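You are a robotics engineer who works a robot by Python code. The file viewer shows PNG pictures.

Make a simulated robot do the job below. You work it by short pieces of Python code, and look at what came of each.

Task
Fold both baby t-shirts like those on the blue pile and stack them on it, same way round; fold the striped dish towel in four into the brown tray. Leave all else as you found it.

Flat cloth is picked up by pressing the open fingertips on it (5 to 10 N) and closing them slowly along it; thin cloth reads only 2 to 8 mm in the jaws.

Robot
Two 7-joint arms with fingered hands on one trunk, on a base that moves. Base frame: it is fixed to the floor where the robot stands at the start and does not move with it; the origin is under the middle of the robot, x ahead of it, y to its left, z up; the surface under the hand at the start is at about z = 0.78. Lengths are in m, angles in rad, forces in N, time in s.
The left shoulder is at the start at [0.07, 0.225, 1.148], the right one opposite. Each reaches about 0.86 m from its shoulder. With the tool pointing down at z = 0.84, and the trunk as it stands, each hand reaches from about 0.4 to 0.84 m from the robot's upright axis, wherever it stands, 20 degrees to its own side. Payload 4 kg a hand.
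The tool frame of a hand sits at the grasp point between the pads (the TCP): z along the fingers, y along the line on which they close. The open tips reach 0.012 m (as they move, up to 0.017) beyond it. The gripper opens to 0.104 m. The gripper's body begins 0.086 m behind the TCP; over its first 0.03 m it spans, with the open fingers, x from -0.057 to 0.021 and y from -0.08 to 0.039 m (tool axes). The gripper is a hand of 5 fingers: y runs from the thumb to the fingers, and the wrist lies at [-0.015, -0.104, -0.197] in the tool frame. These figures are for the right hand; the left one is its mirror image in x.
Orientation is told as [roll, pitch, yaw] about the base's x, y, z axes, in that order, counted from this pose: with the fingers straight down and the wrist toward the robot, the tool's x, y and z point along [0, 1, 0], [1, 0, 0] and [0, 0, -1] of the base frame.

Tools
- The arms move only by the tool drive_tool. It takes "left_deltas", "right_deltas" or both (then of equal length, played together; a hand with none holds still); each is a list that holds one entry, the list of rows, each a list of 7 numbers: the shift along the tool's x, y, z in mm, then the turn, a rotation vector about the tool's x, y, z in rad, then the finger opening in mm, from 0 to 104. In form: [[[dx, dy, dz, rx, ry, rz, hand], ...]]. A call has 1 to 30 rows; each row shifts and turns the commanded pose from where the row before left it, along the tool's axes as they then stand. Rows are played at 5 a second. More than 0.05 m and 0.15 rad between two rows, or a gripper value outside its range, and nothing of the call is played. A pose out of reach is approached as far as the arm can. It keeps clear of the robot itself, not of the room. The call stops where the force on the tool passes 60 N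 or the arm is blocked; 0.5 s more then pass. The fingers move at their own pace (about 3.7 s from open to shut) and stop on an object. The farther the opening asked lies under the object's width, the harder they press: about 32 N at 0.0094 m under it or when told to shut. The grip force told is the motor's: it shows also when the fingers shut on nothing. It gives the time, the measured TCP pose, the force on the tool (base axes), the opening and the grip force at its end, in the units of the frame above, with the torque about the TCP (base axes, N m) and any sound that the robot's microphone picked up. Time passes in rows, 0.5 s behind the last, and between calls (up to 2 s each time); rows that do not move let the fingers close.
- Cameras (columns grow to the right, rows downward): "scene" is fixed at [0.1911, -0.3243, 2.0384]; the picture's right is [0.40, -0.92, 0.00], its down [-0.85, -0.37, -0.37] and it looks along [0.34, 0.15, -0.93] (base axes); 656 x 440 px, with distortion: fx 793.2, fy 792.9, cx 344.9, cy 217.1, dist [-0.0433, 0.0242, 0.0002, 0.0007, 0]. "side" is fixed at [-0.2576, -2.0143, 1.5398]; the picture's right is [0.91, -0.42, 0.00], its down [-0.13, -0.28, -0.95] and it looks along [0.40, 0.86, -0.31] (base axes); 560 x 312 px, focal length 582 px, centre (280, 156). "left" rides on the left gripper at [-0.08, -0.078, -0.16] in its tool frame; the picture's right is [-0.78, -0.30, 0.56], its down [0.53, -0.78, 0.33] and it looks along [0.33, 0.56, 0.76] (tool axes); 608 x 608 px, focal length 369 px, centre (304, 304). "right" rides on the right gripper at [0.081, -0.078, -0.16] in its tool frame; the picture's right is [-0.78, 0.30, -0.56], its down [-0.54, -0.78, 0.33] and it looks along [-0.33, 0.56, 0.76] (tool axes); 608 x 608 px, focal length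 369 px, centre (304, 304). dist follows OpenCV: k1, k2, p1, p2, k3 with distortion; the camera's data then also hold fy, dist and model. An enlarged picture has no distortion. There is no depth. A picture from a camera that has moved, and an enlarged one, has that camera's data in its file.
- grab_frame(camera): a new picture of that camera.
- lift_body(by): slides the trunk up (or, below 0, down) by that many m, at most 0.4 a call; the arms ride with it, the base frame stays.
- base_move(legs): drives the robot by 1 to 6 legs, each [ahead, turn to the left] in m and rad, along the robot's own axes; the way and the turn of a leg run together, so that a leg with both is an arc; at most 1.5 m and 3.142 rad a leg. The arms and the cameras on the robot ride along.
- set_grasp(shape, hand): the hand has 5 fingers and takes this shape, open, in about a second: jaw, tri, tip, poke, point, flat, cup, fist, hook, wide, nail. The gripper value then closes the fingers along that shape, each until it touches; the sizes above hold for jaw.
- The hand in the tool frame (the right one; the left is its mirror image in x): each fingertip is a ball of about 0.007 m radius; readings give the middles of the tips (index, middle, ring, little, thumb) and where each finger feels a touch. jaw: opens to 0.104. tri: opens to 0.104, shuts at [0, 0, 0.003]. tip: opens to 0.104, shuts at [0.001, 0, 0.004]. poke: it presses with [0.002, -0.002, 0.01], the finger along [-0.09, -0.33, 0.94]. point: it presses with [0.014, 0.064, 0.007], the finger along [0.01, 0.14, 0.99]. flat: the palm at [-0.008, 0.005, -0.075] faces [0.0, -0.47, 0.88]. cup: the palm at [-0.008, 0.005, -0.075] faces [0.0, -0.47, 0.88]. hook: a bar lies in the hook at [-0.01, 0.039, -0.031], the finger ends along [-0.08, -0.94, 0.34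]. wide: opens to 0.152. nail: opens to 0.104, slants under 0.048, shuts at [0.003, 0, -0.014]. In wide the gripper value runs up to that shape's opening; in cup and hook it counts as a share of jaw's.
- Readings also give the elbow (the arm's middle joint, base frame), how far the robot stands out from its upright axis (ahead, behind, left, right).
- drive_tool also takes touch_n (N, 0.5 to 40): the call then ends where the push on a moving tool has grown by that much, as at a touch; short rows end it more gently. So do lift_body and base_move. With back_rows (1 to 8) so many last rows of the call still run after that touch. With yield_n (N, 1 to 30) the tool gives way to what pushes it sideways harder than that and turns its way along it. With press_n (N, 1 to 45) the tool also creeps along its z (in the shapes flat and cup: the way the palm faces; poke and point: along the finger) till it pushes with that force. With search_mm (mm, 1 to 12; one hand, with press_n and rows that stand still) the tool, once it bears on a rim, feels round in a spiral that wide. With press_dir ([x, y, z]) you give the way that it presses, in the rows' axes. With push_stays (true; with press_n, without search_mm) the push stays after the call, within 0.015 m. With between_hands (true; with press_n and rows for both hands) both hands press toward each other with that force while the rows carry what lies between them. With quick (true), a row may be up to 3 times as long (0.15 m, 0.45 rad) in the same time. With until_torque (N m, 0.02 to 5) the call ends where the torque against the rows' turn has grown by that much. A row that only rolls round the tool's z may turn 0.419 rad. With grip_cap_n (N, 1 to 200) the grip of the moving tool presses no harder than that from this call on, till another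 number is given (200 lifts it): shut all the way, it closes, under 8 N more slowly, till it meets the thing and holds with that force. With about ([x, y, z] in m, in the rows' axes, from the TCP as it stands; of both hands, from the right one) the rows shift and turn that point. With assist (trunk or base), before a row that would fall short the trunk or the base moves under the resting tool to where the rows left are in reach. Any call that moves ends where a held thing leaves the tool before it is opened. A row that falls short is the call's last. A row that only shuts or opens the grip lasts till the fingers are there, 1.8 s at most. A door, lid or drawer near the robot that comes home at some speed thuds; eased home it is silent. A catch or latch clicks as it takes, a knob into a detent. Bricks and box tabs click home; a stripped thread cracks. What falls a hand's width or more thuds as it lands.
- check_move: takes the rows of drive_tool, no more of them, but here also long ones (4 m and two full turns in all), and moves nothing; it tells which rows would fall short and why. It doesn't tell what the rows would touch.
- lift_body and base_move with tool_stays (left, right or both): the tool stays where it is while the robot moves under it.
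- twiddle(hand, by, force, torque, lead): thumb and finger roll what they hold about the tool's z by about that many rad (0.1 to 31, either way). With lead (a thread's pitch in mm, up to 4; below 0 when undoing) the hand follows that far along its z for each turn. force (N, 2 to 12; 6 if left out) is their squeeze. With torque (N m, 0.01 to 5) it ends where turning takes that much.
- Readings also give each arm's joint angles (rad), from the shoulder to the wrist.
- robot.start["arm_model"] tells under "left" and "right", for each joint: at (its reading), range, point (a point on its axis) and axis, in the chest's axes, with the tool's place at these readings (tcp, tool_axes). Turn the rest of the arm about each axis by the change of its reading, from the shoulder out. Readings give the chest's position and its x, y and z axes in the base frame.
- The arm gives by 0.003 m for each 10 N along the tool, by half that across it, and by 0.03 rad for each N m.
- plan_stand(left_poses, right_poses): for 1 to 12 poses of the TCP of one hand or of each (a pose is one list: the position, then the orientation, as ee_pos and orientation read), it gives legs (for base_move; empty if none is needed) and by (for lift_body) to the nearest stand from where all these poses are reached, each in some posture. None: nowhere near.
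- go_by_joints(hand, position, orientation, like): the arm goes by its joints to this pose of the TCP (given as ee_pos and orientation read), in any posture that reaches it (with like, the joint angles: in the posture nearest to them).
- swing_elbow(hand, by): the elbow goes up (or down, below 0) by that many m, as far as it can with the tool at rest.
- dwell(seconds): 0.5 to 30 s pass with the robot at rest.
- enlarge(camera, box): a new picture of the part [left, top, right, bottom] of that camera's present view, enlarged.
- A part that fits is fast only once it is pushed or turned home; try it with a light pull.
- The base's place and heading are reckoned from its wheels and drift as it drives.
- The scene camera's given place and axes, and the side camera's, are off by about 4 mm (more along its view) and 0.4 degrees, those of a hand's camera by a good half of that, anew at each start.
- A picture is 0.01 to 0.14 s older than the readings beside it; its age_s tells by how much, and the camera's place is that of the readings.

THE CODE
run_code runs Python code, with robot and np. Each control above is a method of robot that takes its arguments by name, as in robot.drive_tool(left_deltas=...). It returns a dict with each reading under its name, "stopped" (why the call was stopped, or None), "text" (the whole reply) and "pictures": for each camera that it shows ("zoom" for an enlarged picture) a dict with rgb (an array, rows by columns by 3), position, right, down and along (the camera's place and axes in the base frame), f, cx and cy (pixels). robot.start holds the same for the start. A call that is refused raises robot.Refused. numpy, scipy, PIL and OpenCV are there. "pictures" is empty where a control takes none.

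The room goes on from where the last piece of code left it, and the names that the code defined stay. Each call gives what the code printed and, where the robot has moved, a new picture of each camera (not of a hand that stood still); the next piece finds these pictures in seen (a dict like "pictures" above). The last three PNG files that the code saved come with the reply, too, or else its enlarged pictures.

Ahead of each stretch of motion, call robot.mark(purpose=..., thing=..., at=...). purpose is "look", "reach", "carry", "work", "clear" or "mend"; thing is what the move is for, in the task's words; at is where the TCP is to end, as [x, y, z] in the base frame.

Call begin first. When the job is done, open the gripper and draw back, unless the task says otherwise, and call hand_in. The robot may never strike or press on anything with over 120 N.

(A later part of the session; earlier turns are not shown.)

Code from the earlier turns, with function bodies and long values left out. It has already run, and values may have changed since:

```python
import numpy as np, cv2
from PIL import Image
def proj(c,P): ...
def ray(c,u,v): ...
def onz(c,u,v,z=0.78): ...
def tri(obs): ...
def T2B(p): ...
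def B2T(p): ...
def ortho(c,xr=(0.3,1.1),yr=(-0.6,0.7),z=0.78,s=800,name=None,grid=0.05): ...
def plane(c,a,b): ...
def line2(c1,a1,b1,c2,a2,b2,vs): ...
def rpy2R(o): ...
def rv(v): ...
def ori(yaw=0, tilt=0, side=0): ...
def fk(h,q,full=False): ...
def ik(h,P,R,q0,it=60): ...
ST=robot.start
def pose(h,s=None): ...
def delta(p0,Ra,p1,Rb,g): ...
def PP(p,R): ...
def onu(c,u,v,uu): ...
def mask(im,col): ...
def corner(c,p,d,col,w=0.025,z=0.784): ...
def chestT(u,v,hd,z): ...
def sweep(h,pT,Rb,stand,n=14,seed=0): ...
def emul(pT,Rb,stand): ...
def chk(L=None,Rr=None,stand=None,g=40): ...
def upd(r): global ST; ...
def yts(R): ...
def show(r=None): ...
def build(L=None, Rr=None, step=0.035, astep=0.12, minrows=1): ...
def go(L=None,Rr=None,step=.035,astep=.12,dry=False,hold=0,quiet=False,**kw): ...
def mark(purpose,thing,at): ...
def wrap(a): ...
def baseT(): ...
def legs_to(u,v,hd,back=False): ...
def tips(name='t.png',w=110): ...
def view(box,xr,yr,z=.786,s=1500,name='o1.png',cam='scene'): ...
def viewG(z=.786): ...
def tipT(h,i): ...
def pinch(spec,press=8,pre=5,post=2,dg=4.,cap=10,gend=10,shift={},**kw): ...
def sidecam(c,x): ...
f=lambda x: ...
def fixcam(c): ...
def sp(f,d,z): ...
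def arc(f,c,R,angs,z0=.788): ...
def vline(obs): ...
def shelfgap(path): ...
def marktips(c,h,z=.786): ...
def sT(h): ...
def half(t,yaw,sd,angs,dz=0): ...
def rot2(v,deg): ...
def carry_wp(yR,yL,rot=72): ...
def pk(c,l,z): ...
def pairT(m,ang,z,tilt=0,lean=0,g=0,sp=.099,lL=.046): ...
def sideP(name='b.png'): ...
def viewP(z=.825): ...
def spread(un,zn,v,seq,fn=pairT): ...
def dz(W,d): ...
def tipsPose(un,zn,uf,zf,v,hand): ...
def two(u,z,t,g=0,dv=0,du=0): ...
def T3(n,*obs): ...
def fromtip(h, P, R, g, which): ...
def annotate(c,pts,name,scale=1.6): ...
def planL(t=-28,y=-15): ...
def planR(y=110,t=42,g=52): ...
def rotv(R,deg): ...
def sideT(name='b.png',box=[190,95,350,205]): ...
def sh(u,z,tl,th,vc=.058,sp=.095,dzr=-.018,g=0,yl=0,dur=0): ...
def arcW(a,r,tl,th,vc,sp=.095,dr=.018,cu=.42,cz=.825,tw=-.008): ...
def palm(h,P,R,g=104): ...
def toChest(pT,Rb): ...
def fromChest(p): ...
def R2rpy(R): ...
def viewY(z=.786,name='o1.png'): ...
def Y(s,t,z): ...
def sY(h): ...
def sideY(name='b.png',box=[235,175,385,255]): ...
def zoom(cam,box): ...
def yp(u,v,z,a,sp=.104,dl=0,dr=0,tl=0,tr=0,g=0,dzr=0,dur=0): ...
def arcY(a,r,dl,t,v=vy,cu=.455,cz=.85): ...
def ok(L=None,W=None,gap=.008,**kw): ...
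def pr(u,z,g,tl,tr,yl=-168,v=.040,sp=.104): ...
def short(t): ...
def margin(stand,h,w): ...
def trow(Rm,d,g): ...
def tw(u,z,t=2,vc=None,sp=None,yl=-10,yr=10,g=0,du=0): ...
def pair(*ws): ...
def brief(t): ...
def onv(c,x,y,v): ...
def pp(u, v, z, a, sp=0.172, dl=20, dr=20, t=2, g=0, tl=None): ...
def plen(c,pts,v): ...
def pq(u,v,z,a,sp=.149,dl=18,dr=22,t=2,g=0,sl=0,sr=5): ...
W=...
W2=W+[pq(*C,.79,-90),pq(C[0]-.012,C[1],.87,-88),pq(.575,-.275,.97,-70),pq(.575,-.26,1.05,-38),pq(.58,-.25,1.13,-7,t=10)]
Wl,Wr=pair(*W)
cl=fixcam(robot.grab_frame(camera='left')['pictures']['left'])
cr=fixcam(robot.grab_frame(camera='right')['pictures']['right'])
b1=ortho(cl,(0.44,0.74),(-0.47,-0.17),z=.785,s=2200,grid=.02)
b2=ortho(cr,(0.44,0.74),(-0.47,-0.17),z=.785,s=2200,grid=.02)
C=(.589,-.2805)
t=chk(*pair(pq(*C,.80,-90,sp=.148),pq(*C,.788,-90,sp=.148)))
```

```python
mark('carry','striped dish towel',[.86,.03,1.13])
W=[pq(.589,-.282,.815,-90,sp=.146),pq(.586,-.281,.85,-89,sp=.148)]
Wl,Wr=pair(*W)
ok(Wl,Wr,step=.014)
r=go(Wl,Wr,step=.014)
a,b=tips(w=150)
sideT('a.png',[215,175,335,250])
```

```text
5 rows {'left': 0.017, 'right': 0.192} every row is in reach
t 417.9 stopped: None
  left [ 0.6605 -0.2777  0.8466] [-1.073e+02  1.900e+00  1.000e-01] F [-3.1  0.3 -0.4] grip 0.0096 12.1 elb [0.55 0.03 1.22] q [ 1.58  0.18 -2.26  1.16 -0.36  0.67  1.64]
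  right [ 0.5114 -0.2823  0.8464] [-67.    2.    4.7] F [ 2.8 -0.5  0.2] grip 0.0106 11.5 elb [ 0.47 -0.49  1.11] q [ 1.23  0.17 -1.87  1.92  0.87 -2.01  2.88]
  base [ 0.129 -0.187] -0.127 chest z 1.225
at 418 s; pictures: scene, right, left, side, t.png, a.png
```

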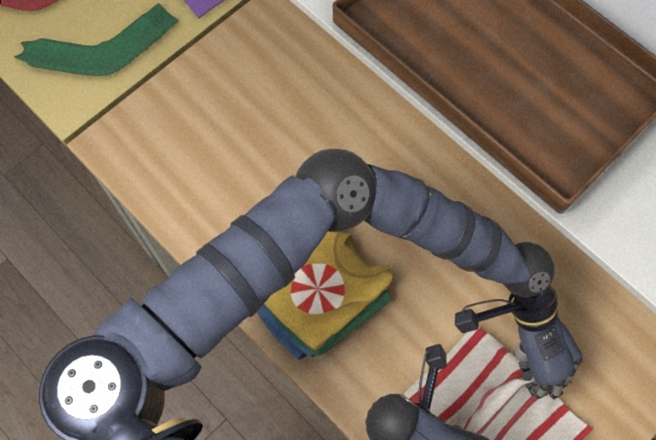

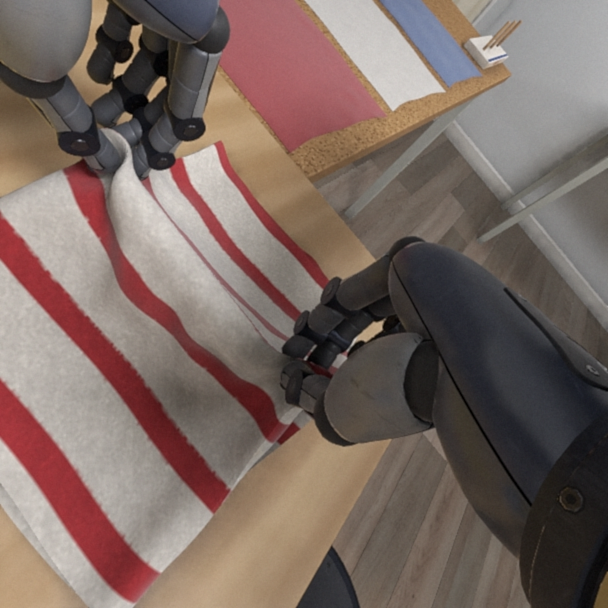

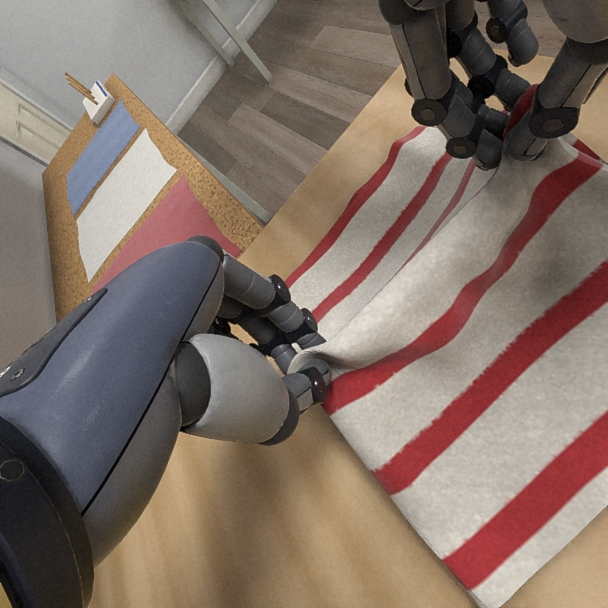

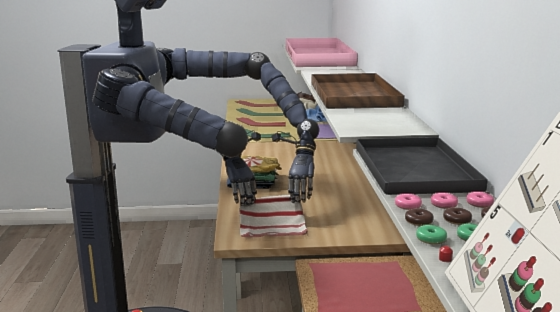

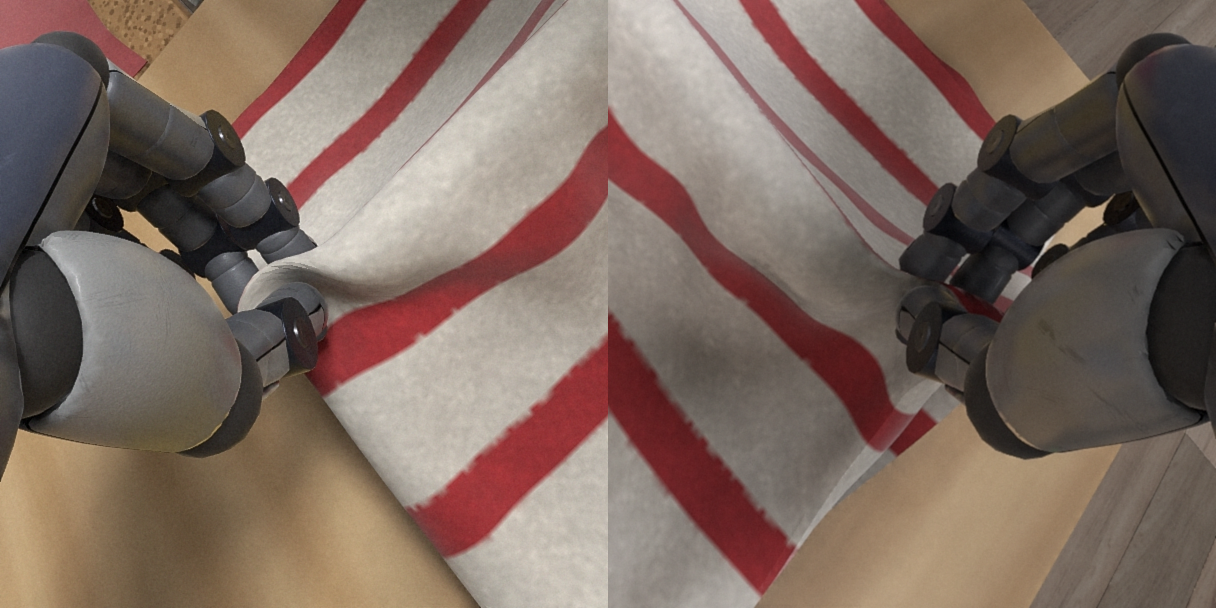

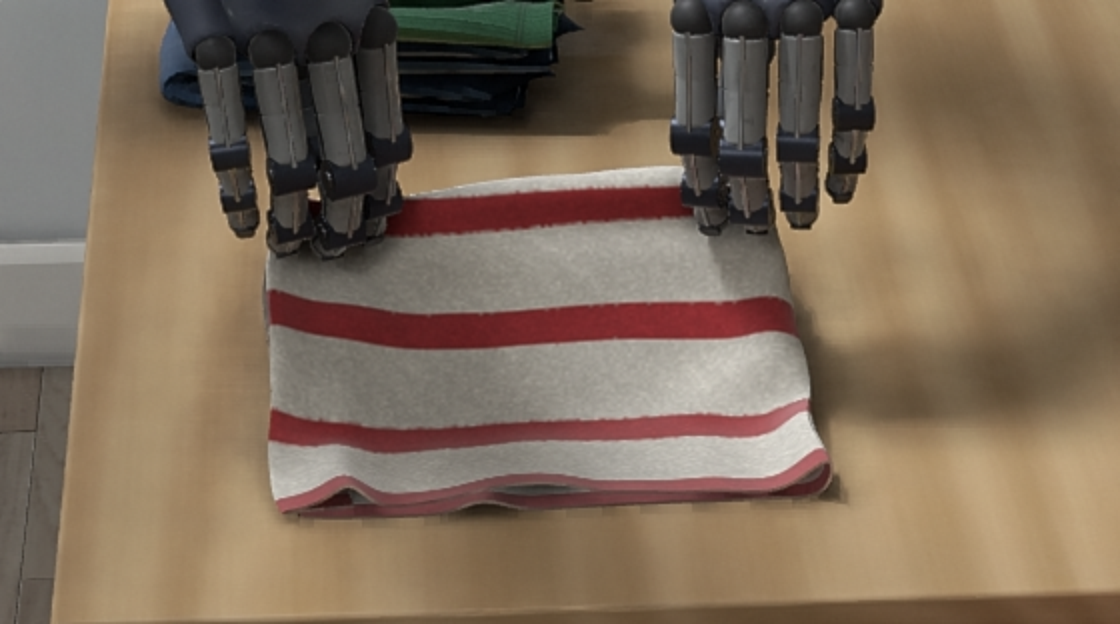

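```python
k=dict(sp=.150)
W=[pq(.576,-.28,.885,-84,**k),pq(.572,-.275,.95,-72,**k),pq(.578,-.265,1.02,-48,**k),pq(.59,-.25,1.09,-22,t=8,**k),pq(.60,-.24,1.135,-7,t=14,**k)]
Wl,Wr=pair(*W)
ok(Wl,Wr,step=.02,astep=.09)
r=go(Wl,Wr,step=.02,astep=.09)
a,b=tips(w=200)
sideT('a.png',[200,80,380,200])
```

```text
22 rows {'left': 0.016, 'right': 0.115} left hand would fall short: row 17, 18, 19, 20, 21, 22 (row 17: joint 6, 7 at its end (1 is at the shoulder); short by 0.012 m and 0.07 rad; another posture of the arm reaches the last pose; with assist the robot looks for a place from which the rows are in reach)
Traceback (most recent call last):
  File "code194", line 5, in <module>
    ok(Wl,Wr,step=.02,astep=.09)
    ~~^^^^^^^^^^^^^^^^^^^^^^^^^^
  File "code146", line 5, in ok
    print(n,'rows',g,t);assert min(g.values())>gap and 'every row is in reach' in t
                               ^^^^^^^^^^^^^^^^^^^^^^^^^^^^^^^^^^^^^^^^^^^^^^^^^^^^
AssertionError
at 418 s; pictures: scene, side
```

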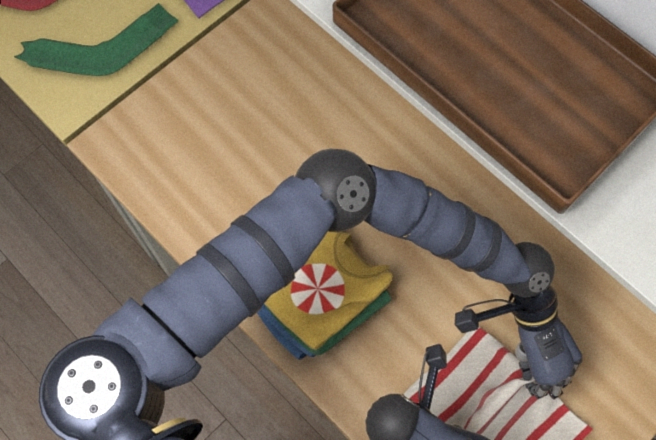

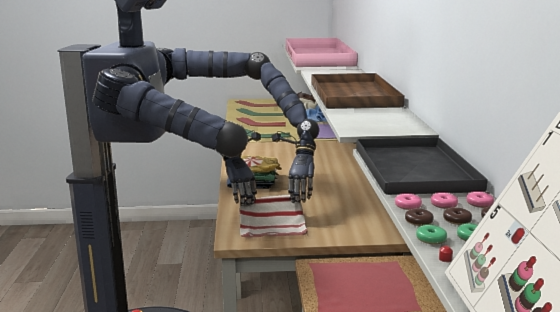

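```python
def dense(ws,n):
    # ws: list of parameter tuples (u,v,z,a,t) ; returns n interpolated pq poses
    ws=np.array(ws,float);d=np.r_[0,np.cumsum(np.maximum(np.linalg.norm(np.diff(ws[:,:3],axis=0),axis=1)/.02,np.hypot(np.diff(ws[:,3]),np.diff(ws[:,4]))/5))]
    s=np.linspace(0,d[-1],n+1)[1:]
    return [pq(*[np.interp(x,d,ws[:,j]) for j in range(4)],t=np.interp(x,d,ws[:,4]),sp=.15) for x in s]
st=(.129,-.187,-.127,1.225+.18)
P0=(.586,-.281,.85+.18,-89,2)
opts={'A':[P0,(.572,-.28,1.045,-80,2),(.575,-.27,1.04,-50,2),(.585,-.255,1.05,-20,4),(.60,-.24,1.12,-7,10),(.62,-.23,1.31,-7,18)],
'B':[P0,(.572,-.28,1.045,-80,2),(.58,-.27,1.08,-50,2),(.595,-.255,1.14,-20,4),(.61,-.24,1.22,-7,10),(.62,-.23,1.31,-7,18)],
'C':[P0,(.572,-.28,1.045,-80,2),(.58,-.27,1.06,-50,2),(.595,-.255,1.12,-25,4),(.61,-.24,1.22,-10,10),(.62,-.23,1.31,-7,18)]}
for n,ws in opts.items():
    print(n,brief(chk(*pair(*dense(ws,28)),stand=st)))
```

```text
A OK
B OK
C OK
at 418 s; pictures: scene, side
```

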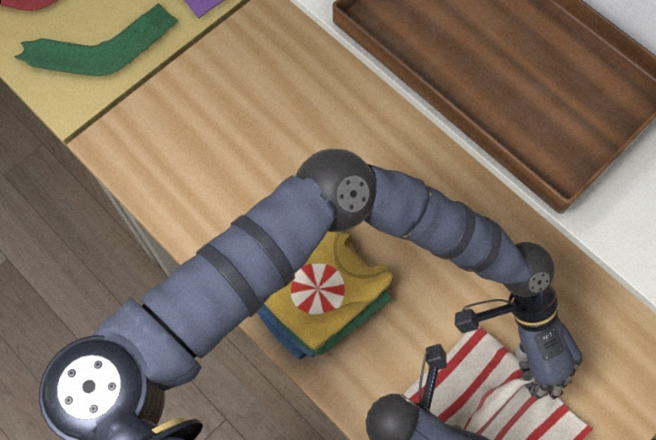

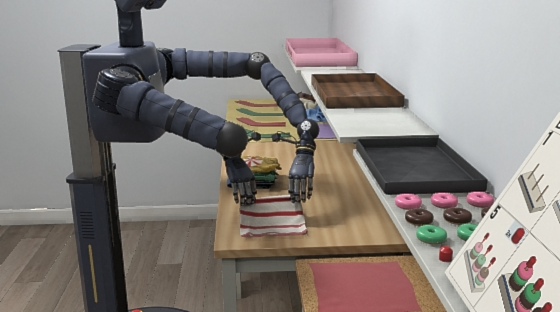

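```python
W=[pq(.572,-.28,.865,-81,sp=.15)]
Wl,Wr=pair(*W)
ok(Wl,Wr,step=.012,astep=.06)
r=go(Wl,Wr,step=.012,astep=.06,quiet=True)
r=upd(robot.lift_body(by=.18));show(r)
a,b=tips(w=200)
sideT('a.png',[200,110,380,230])
```

```text
3 rows {'left': 0.022, 'right': 0.201} every row is in reach
t 422.1 stopped: None
  left [ 0.6466 -0.2684  1.0437] [-98.6   1.9   0. ] F [-2.1 -0.6  0.1] grip 0.0092 11.8 elb [0.55 0.06 1.42] q [ 1.66  0.26 -2.29  1.37 -0.44  0.48  1.85]
  right [ 0.4981 -0.2919  1.044 ] [-59.1   1.8   5.1] F [ 1.5 -1.9 -1. ] grip 0.0079 11.4 elb [ 0.47 -0.51  1.3 ] q [ 1.27  0.22 -1.9   2.06  0.84 -2.    2.83]
  base [ 0.129 -0.187] -0.127 chest z 1.4058
at 424 s; pictures: scene, right, left, side, t.png, a.png
```

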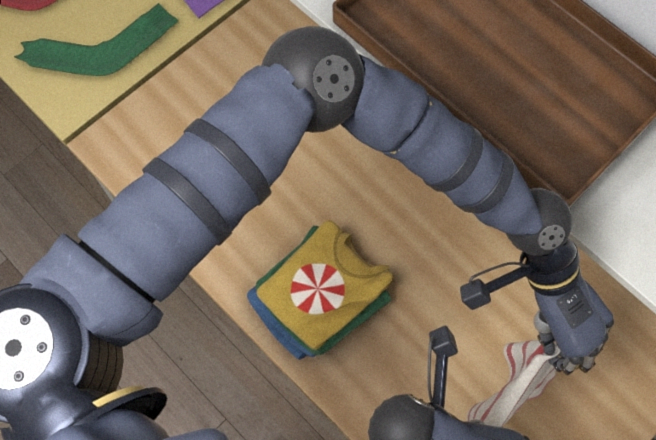

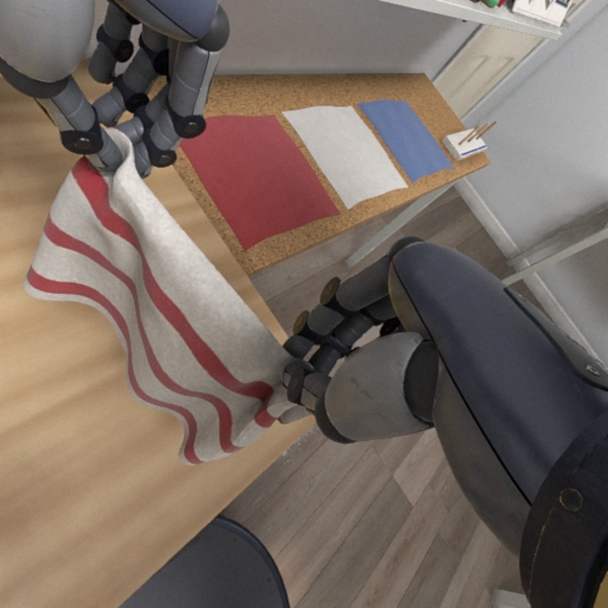

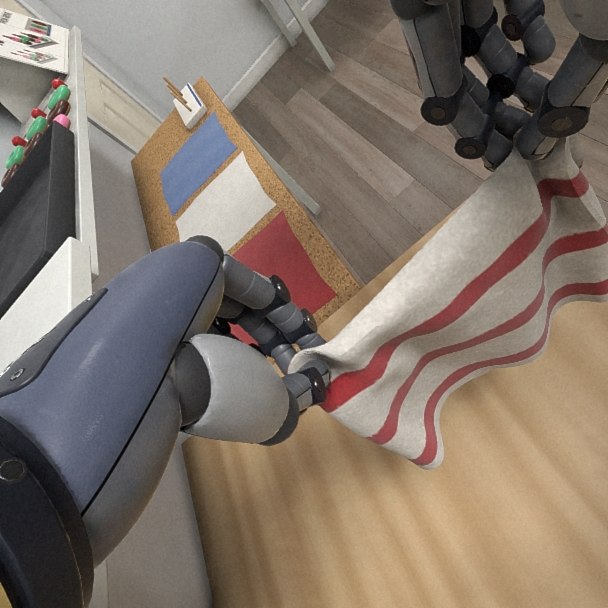

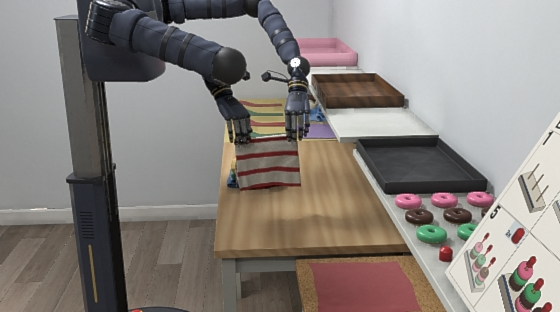

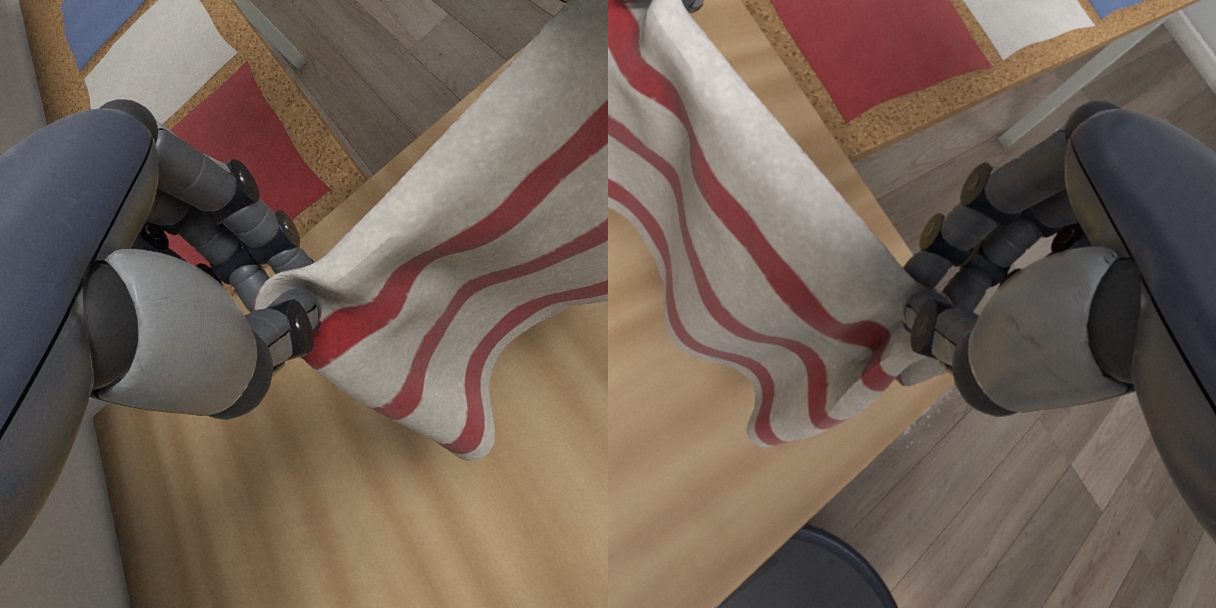

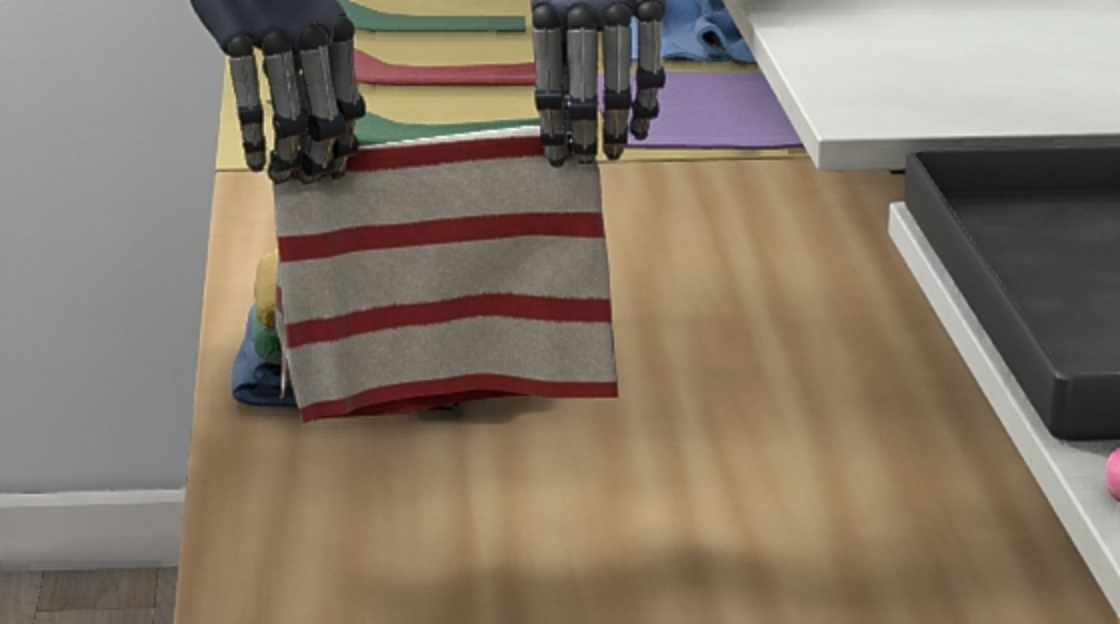

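```python
k=dict(sp=.151)
W=[pq(.576,-.27,1.045,-52,**k),pq(.588,-.255,1.075,-24,t=4,**k),pq(.605,-.24,1.18,-9,t=10,**k),pq(.62,-.23,1.325,-7,t=20,**k)]
Wl,Wr=pair(*W)
ok(Wl,Wr,step=.024,astep=.1)
r=go(Wl,Wr,step=.024,astep=.1)
sideT('a.png',[200,20,420,170])
```

```text
23 rows {'left': 0.043, 'right': 0.125} every row is in reach
t 429.3 stopped: None
  left [ 0.6289 -0.1552  1.3261] [-25.3  19.9   0. ] F [-0.7 -0.4 -0.6] grip 0.0092 11.8 elb [0.44 0.23 1.55] q [ 2.24  0.81 -2.03  2.33  0.9  -1.    1.51]
  right [ 0.6104 -0.3042  1.3253] [15.3 20.   5.1] F [ 0.8 -0.7  1.1] grip 0.0059 11.9 elb [ 0.34 -0.65  1.56] q [ 2.24  0.75 -2.05  2.28  0.89 -0.84  1.55]
  base [ 0.129 -0.187] -0.127 chest z 1.4051
at 430 s; pictures: scene, right, left, side, a.png
```

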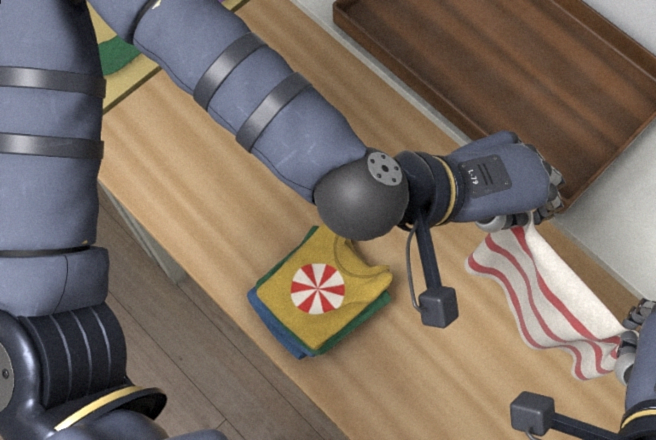

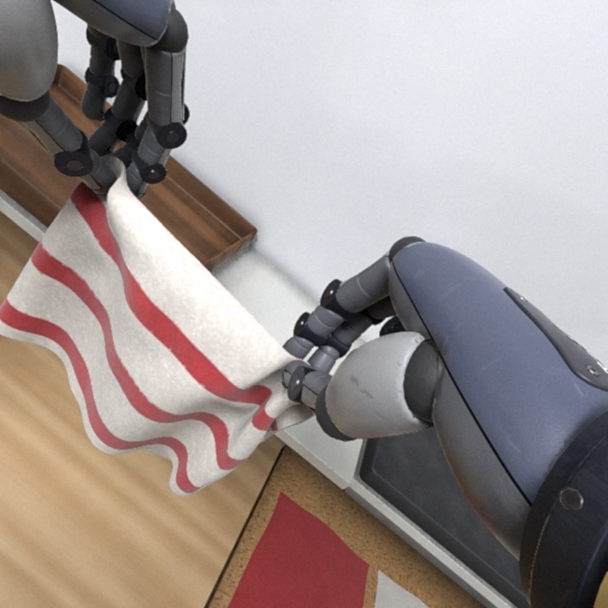

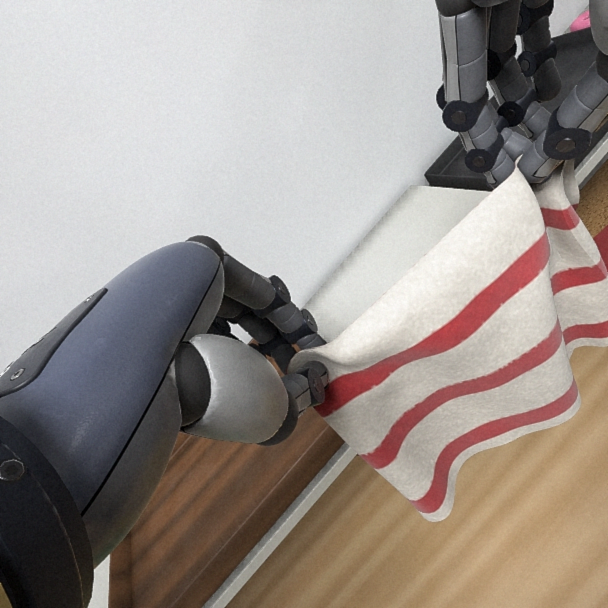

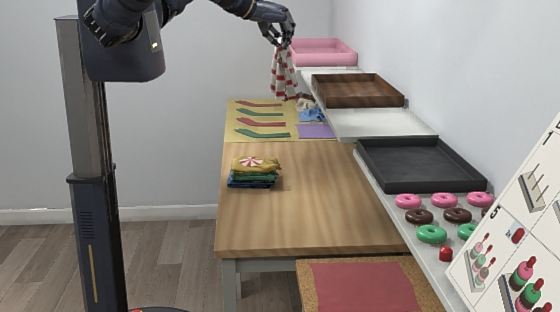

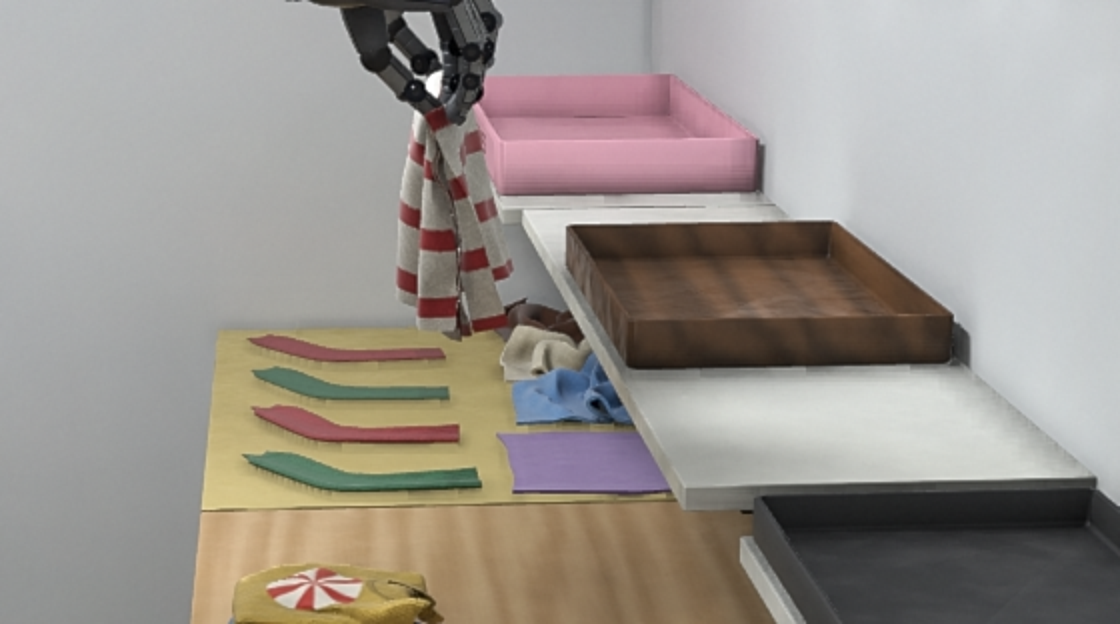

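```python
s=zoom('side',[240,35,330,110]);Image.fromarray(s['rgb']).resize((1120,624),Image.BICUBIC).save('a.png')
cr=zoom('right',[150,300,370,520]);cl=zoom('left',[440,110,608,278])
Image.fromarray(np.hstack([cl['rgb'],cr['rgb']])).resize((1600,800),Image.BICUBIC).save('t.png')
c=zoom('scene',[440,200,656,400]);Image.fromarray(c['rgb']).resize((1312,880),Image.BICUBIC).save('b.png')
print(ST['right_fingertips'],ST['left_fingertips']);print([l for l in ST['text'].split('\n') if 'touch' in l or 'feel' in l])
```

```text
[[0.0064, 0.0109, 0.0036], [-0.0113, 0.0089, 0.0019], [-0.0271, 0.0041, 0.0002], [-0.0415, 0.0088, -0.0116], [0.0008, -0.0025, -0.0011]] [[-0.0047, 0.0127, 0.003], [0.0105, 0.0113, 0.0034], [0.0274, 0.0078, -0.0002], [0.0417, 0.0112, -0.0121], [0.0002, -0.0022, -0.0001]]
[]
at 431 s; pictures: a.png, t.png, b.png
```

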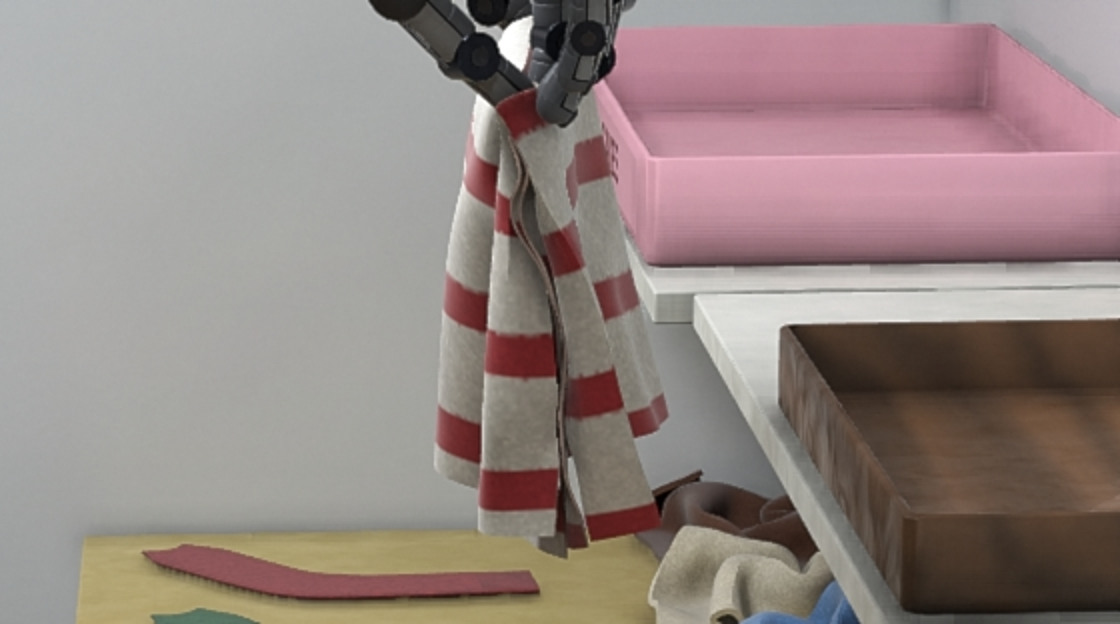

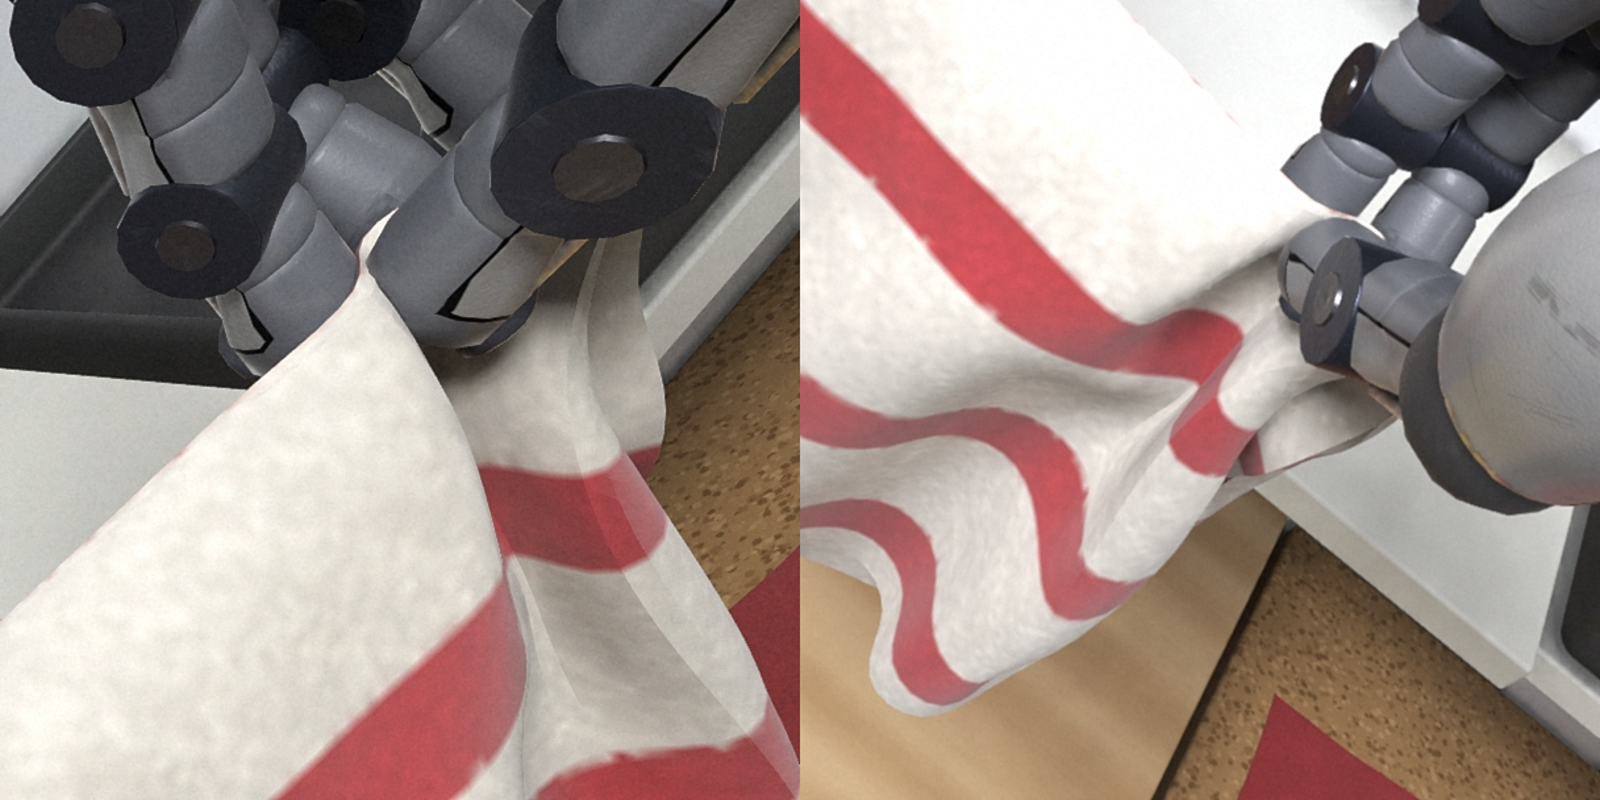

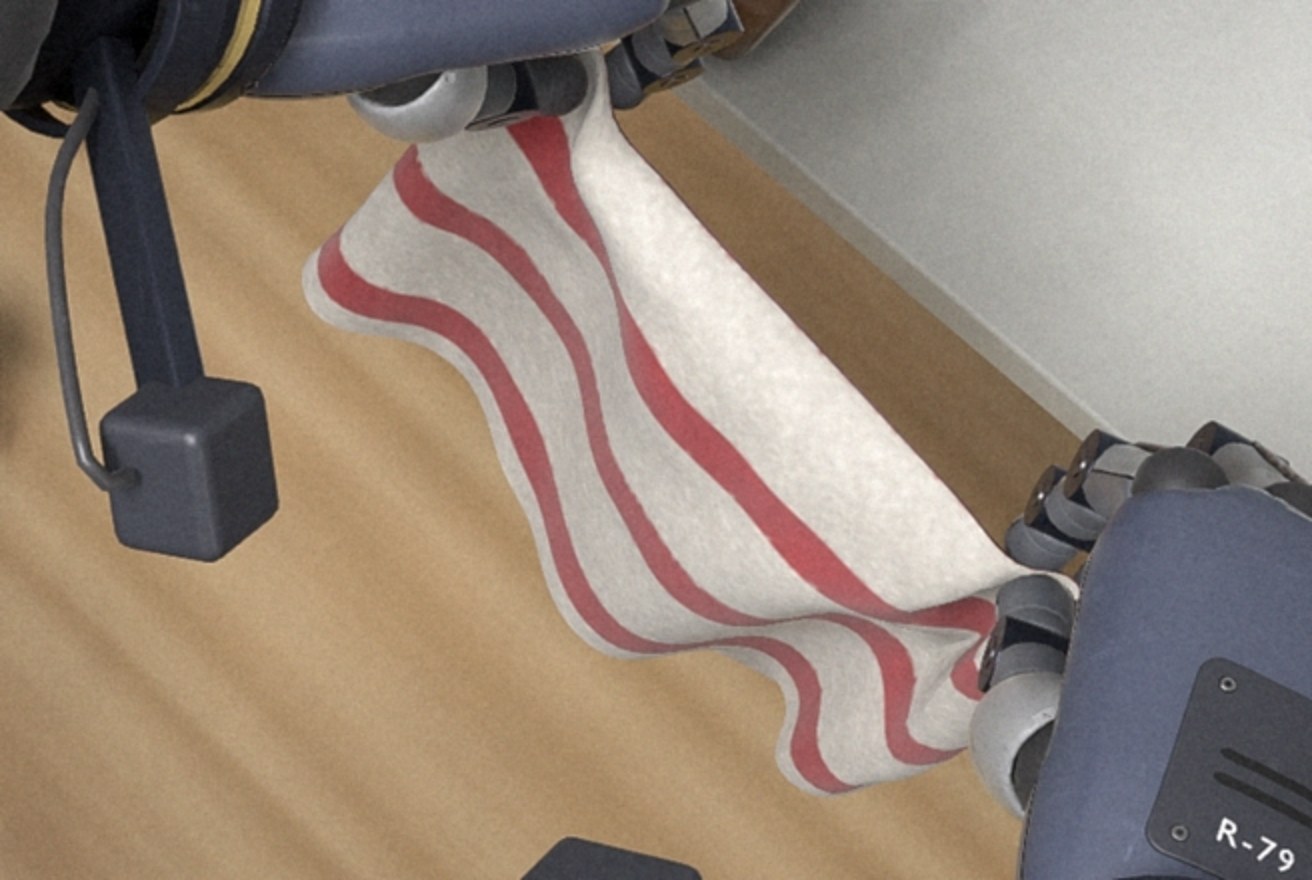

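```python
W=[pq(.632,-.212,1.318,-8,sp=.146,t=18)]
Wl,Wr=pair(*W)
ok(Wl,Wr,step=.012,astep=.06)
r=go(Wl,Wr,step=.012,astep=.06,quiet=True)
r=upd(robot.base_move(legs=[[.118,.32]]));show(r)
print(ST['right_fingertips'],ST['left_fingertips'])
sideT('a.png',[230,20,420,140])
```

```text
3 rows {'left': 0.207, 'right': 0.215} every row is in reach
t 434.1 stopped: None
  left [0.7185 0.0253 1.3177] [-7.5 18.2 -0. ] F [-0.6  1.6 -0.6] grip 0.0092 11.9 elb [0.4  0.32 1.54] q [ 2.23  0.86 -2.06  2.29  0.93 -0.94  1.42]
  right [ 0.7447 -0.1189  1.3178] [32.2 17.9  5.2] F [ 1.1 -2.5  0.2] grip 0.0059 12.1 elb [ 0.61 -0.53  1.56] q [ 2.22  0.65 -2.05  2.22  0.92 -0.86  1.6 ]
  base [ 0.243 -0.18 ] 0.195 chest z 1.4049
[[0.0064, 0.0109, 0.0036], [-0.0113, 0.0089, 0.0019], [-0.0271, 0.0041, 0.0002], [-0.0415, 0.0088, -0.0116], [0.0008, -0.0025, -0.0011]] [[-0.005, 0.0128, 0.0026], [0.0105, 0.0113, 0.0034], [0.0274, 0.0078, -0.0002], [0.0417, 0.0112, -0.0121], [0.0002, -0.0022, -0.0001]]
at 435 s; pictures: scene, right, left, side, a.png
```

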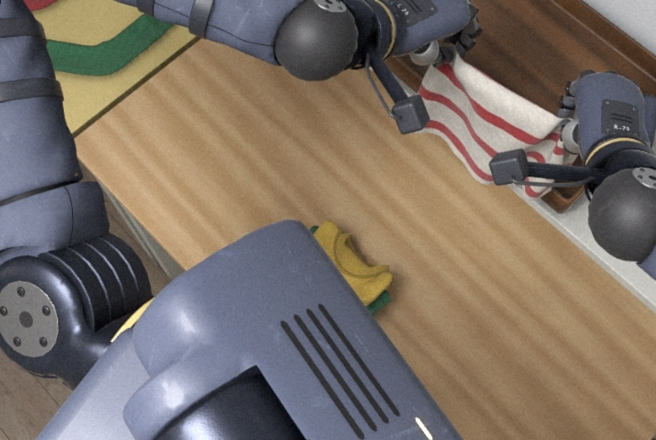

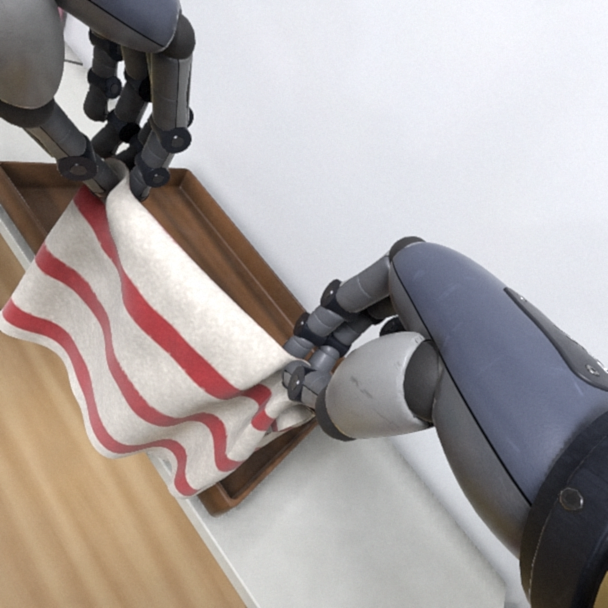

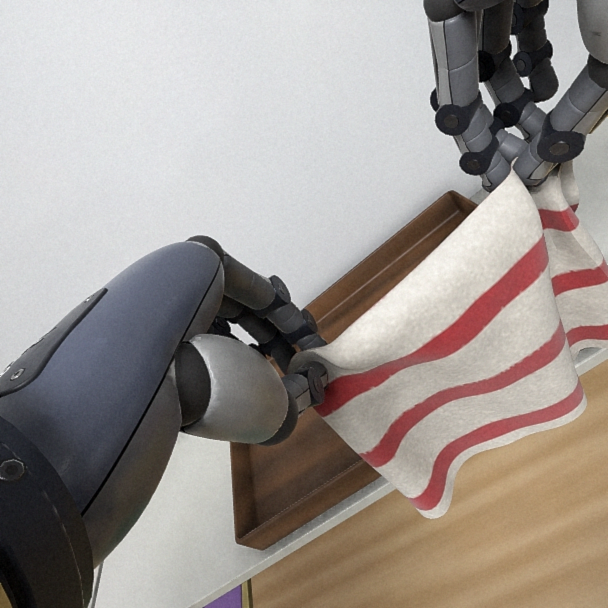

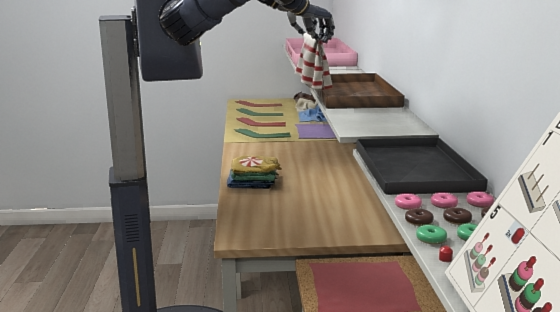

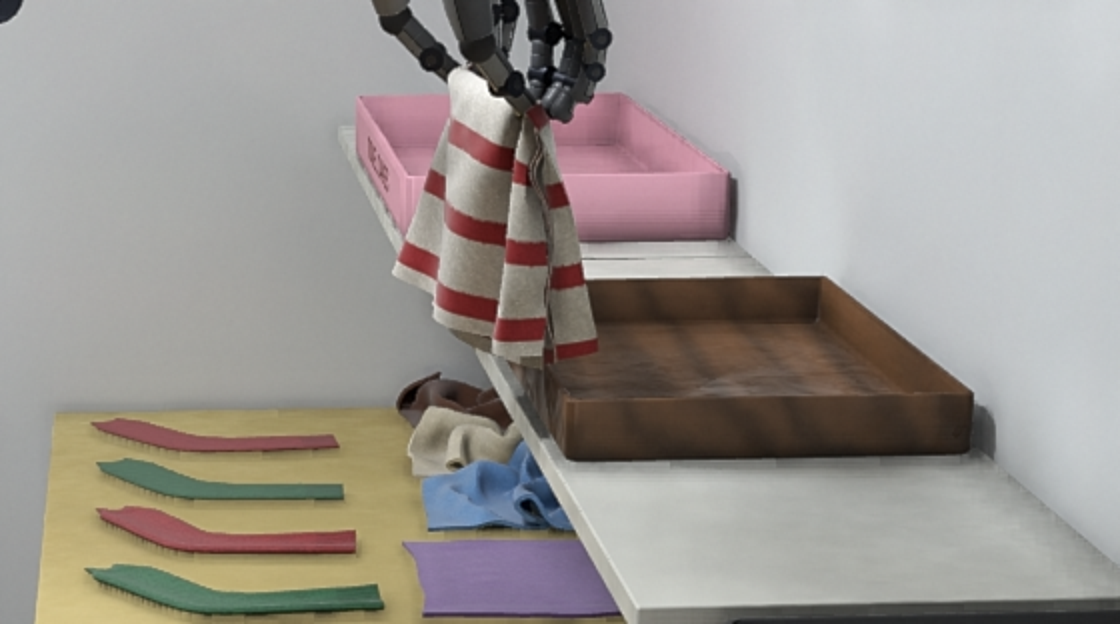

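```python
cl=zoom('left',[200,170,608,578]);cr=zoom('right',[0,140,400,540])
b1=ortho(cl,(0.72,1.08),(-0.22,0.32),z=1.14,s=1500,grid=.02);b2=ortho(cr,(0.72,1.08),(-0.22,0.32),z=1.14,s=1500,grid=.02)
Image.fromarray(np.hstack([b1,b2])).save('b.png')
s=zoom('side',[305,65,415,115]);Image.fromarray(s['rgb']).resize((1120,624),Image.BICUBIC).save('a.png')
```

```text
at 436 s; pictures: b.png, a.png
```

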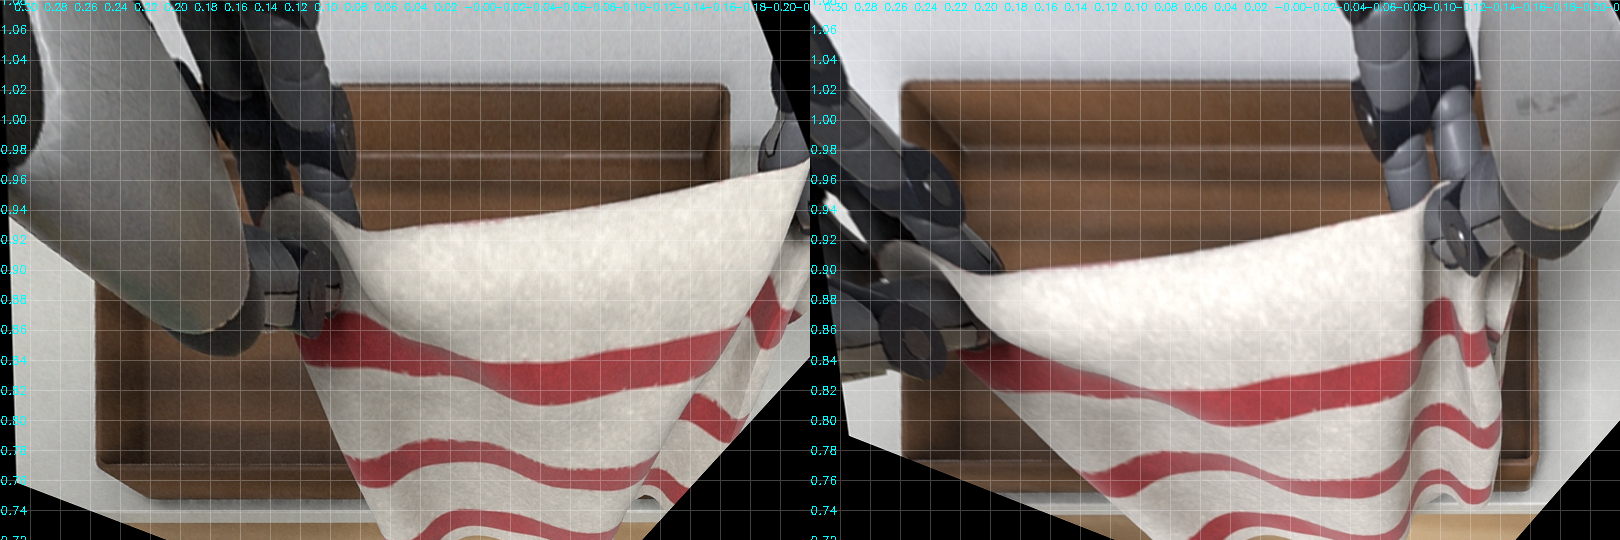

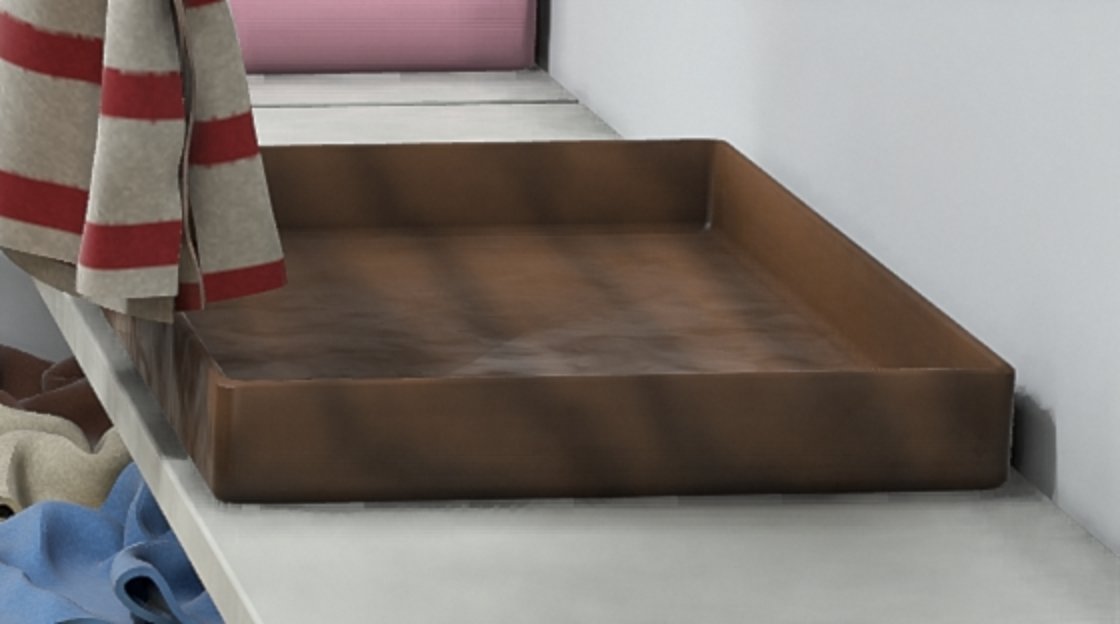

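```python
q=proj(cr,T2B([.982,.218,1.14]));T3('floor FL',(cr,q[0],q[1]),(s,708/2,228/2))
q=proj(cr,T2B([1.026,.258,1.14]));T3('rim FL',(cr,q[0],q[1]),(s,724/2,140/2))
k=dict(sp=.146)
W=[pq(.718,-.005,1.302,3,t=18,**k),pq(.728,.02,1.268,0,t=18,**k),pq(.79,.022,1.243,0,t=18,**k),pq(.86,.022,1.208,0,t=18,**k),pq(.915,.022,1.174,0,t=16,**k)]
Wl,Wr=pair(*W)
ok(Wl,Wr,step=.016,astep=.06,gap=.005)
print(brief(chk(*pair(*W,pq(.955,.022,1.14,0,t=12,**k),pq(.97,.022,1.122,0,t=5,**k)))))
r=go(Wl,Wr,step=.016,astep=.06)
s=zoom('side',[305,55,425,122]);Image.fromarray(s['rgb']).resize((1120,624),Image.BICUBIC).save('a.png')
```

```text
floor FL [1.014  0.2496 1.1089] [[-2.7, 2.1], [3.1, -3.6]]
rim FL [1.0189 0.2531 1.1415] [[-2.2, 1.9], [2.4, -3.1]]
22 rows {'left': 0.046, 'right': 0.043} every row is in reach
OK
t 441.1 stopped: None
  left [0.914  0.0943 1.1748] [-18.   16.3   0.2] F [-0.6  0.7 -1.4] grip 0.0092 11.9 elb [0.51 0.27 1.45] q [ 1.76  0.6  -2.12  1.38  1.32 -0.29  0.6 ]
  right [ 0.9138 -0.0522  1.1738] [22.2 16.5  4.9] F [ 0.8 -1.1  0.4] grip 0.0059 12.1 elb [ 0.68 -0.4   1.47] q [ 1.81  0.26 -2.17  1.47  0.74 -0.67  1.69]
  base [ 0.243 -0.18 ] 0.195 chest z 1.4057
at 441 s; pictures: scene, right, left, side, a.png
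```

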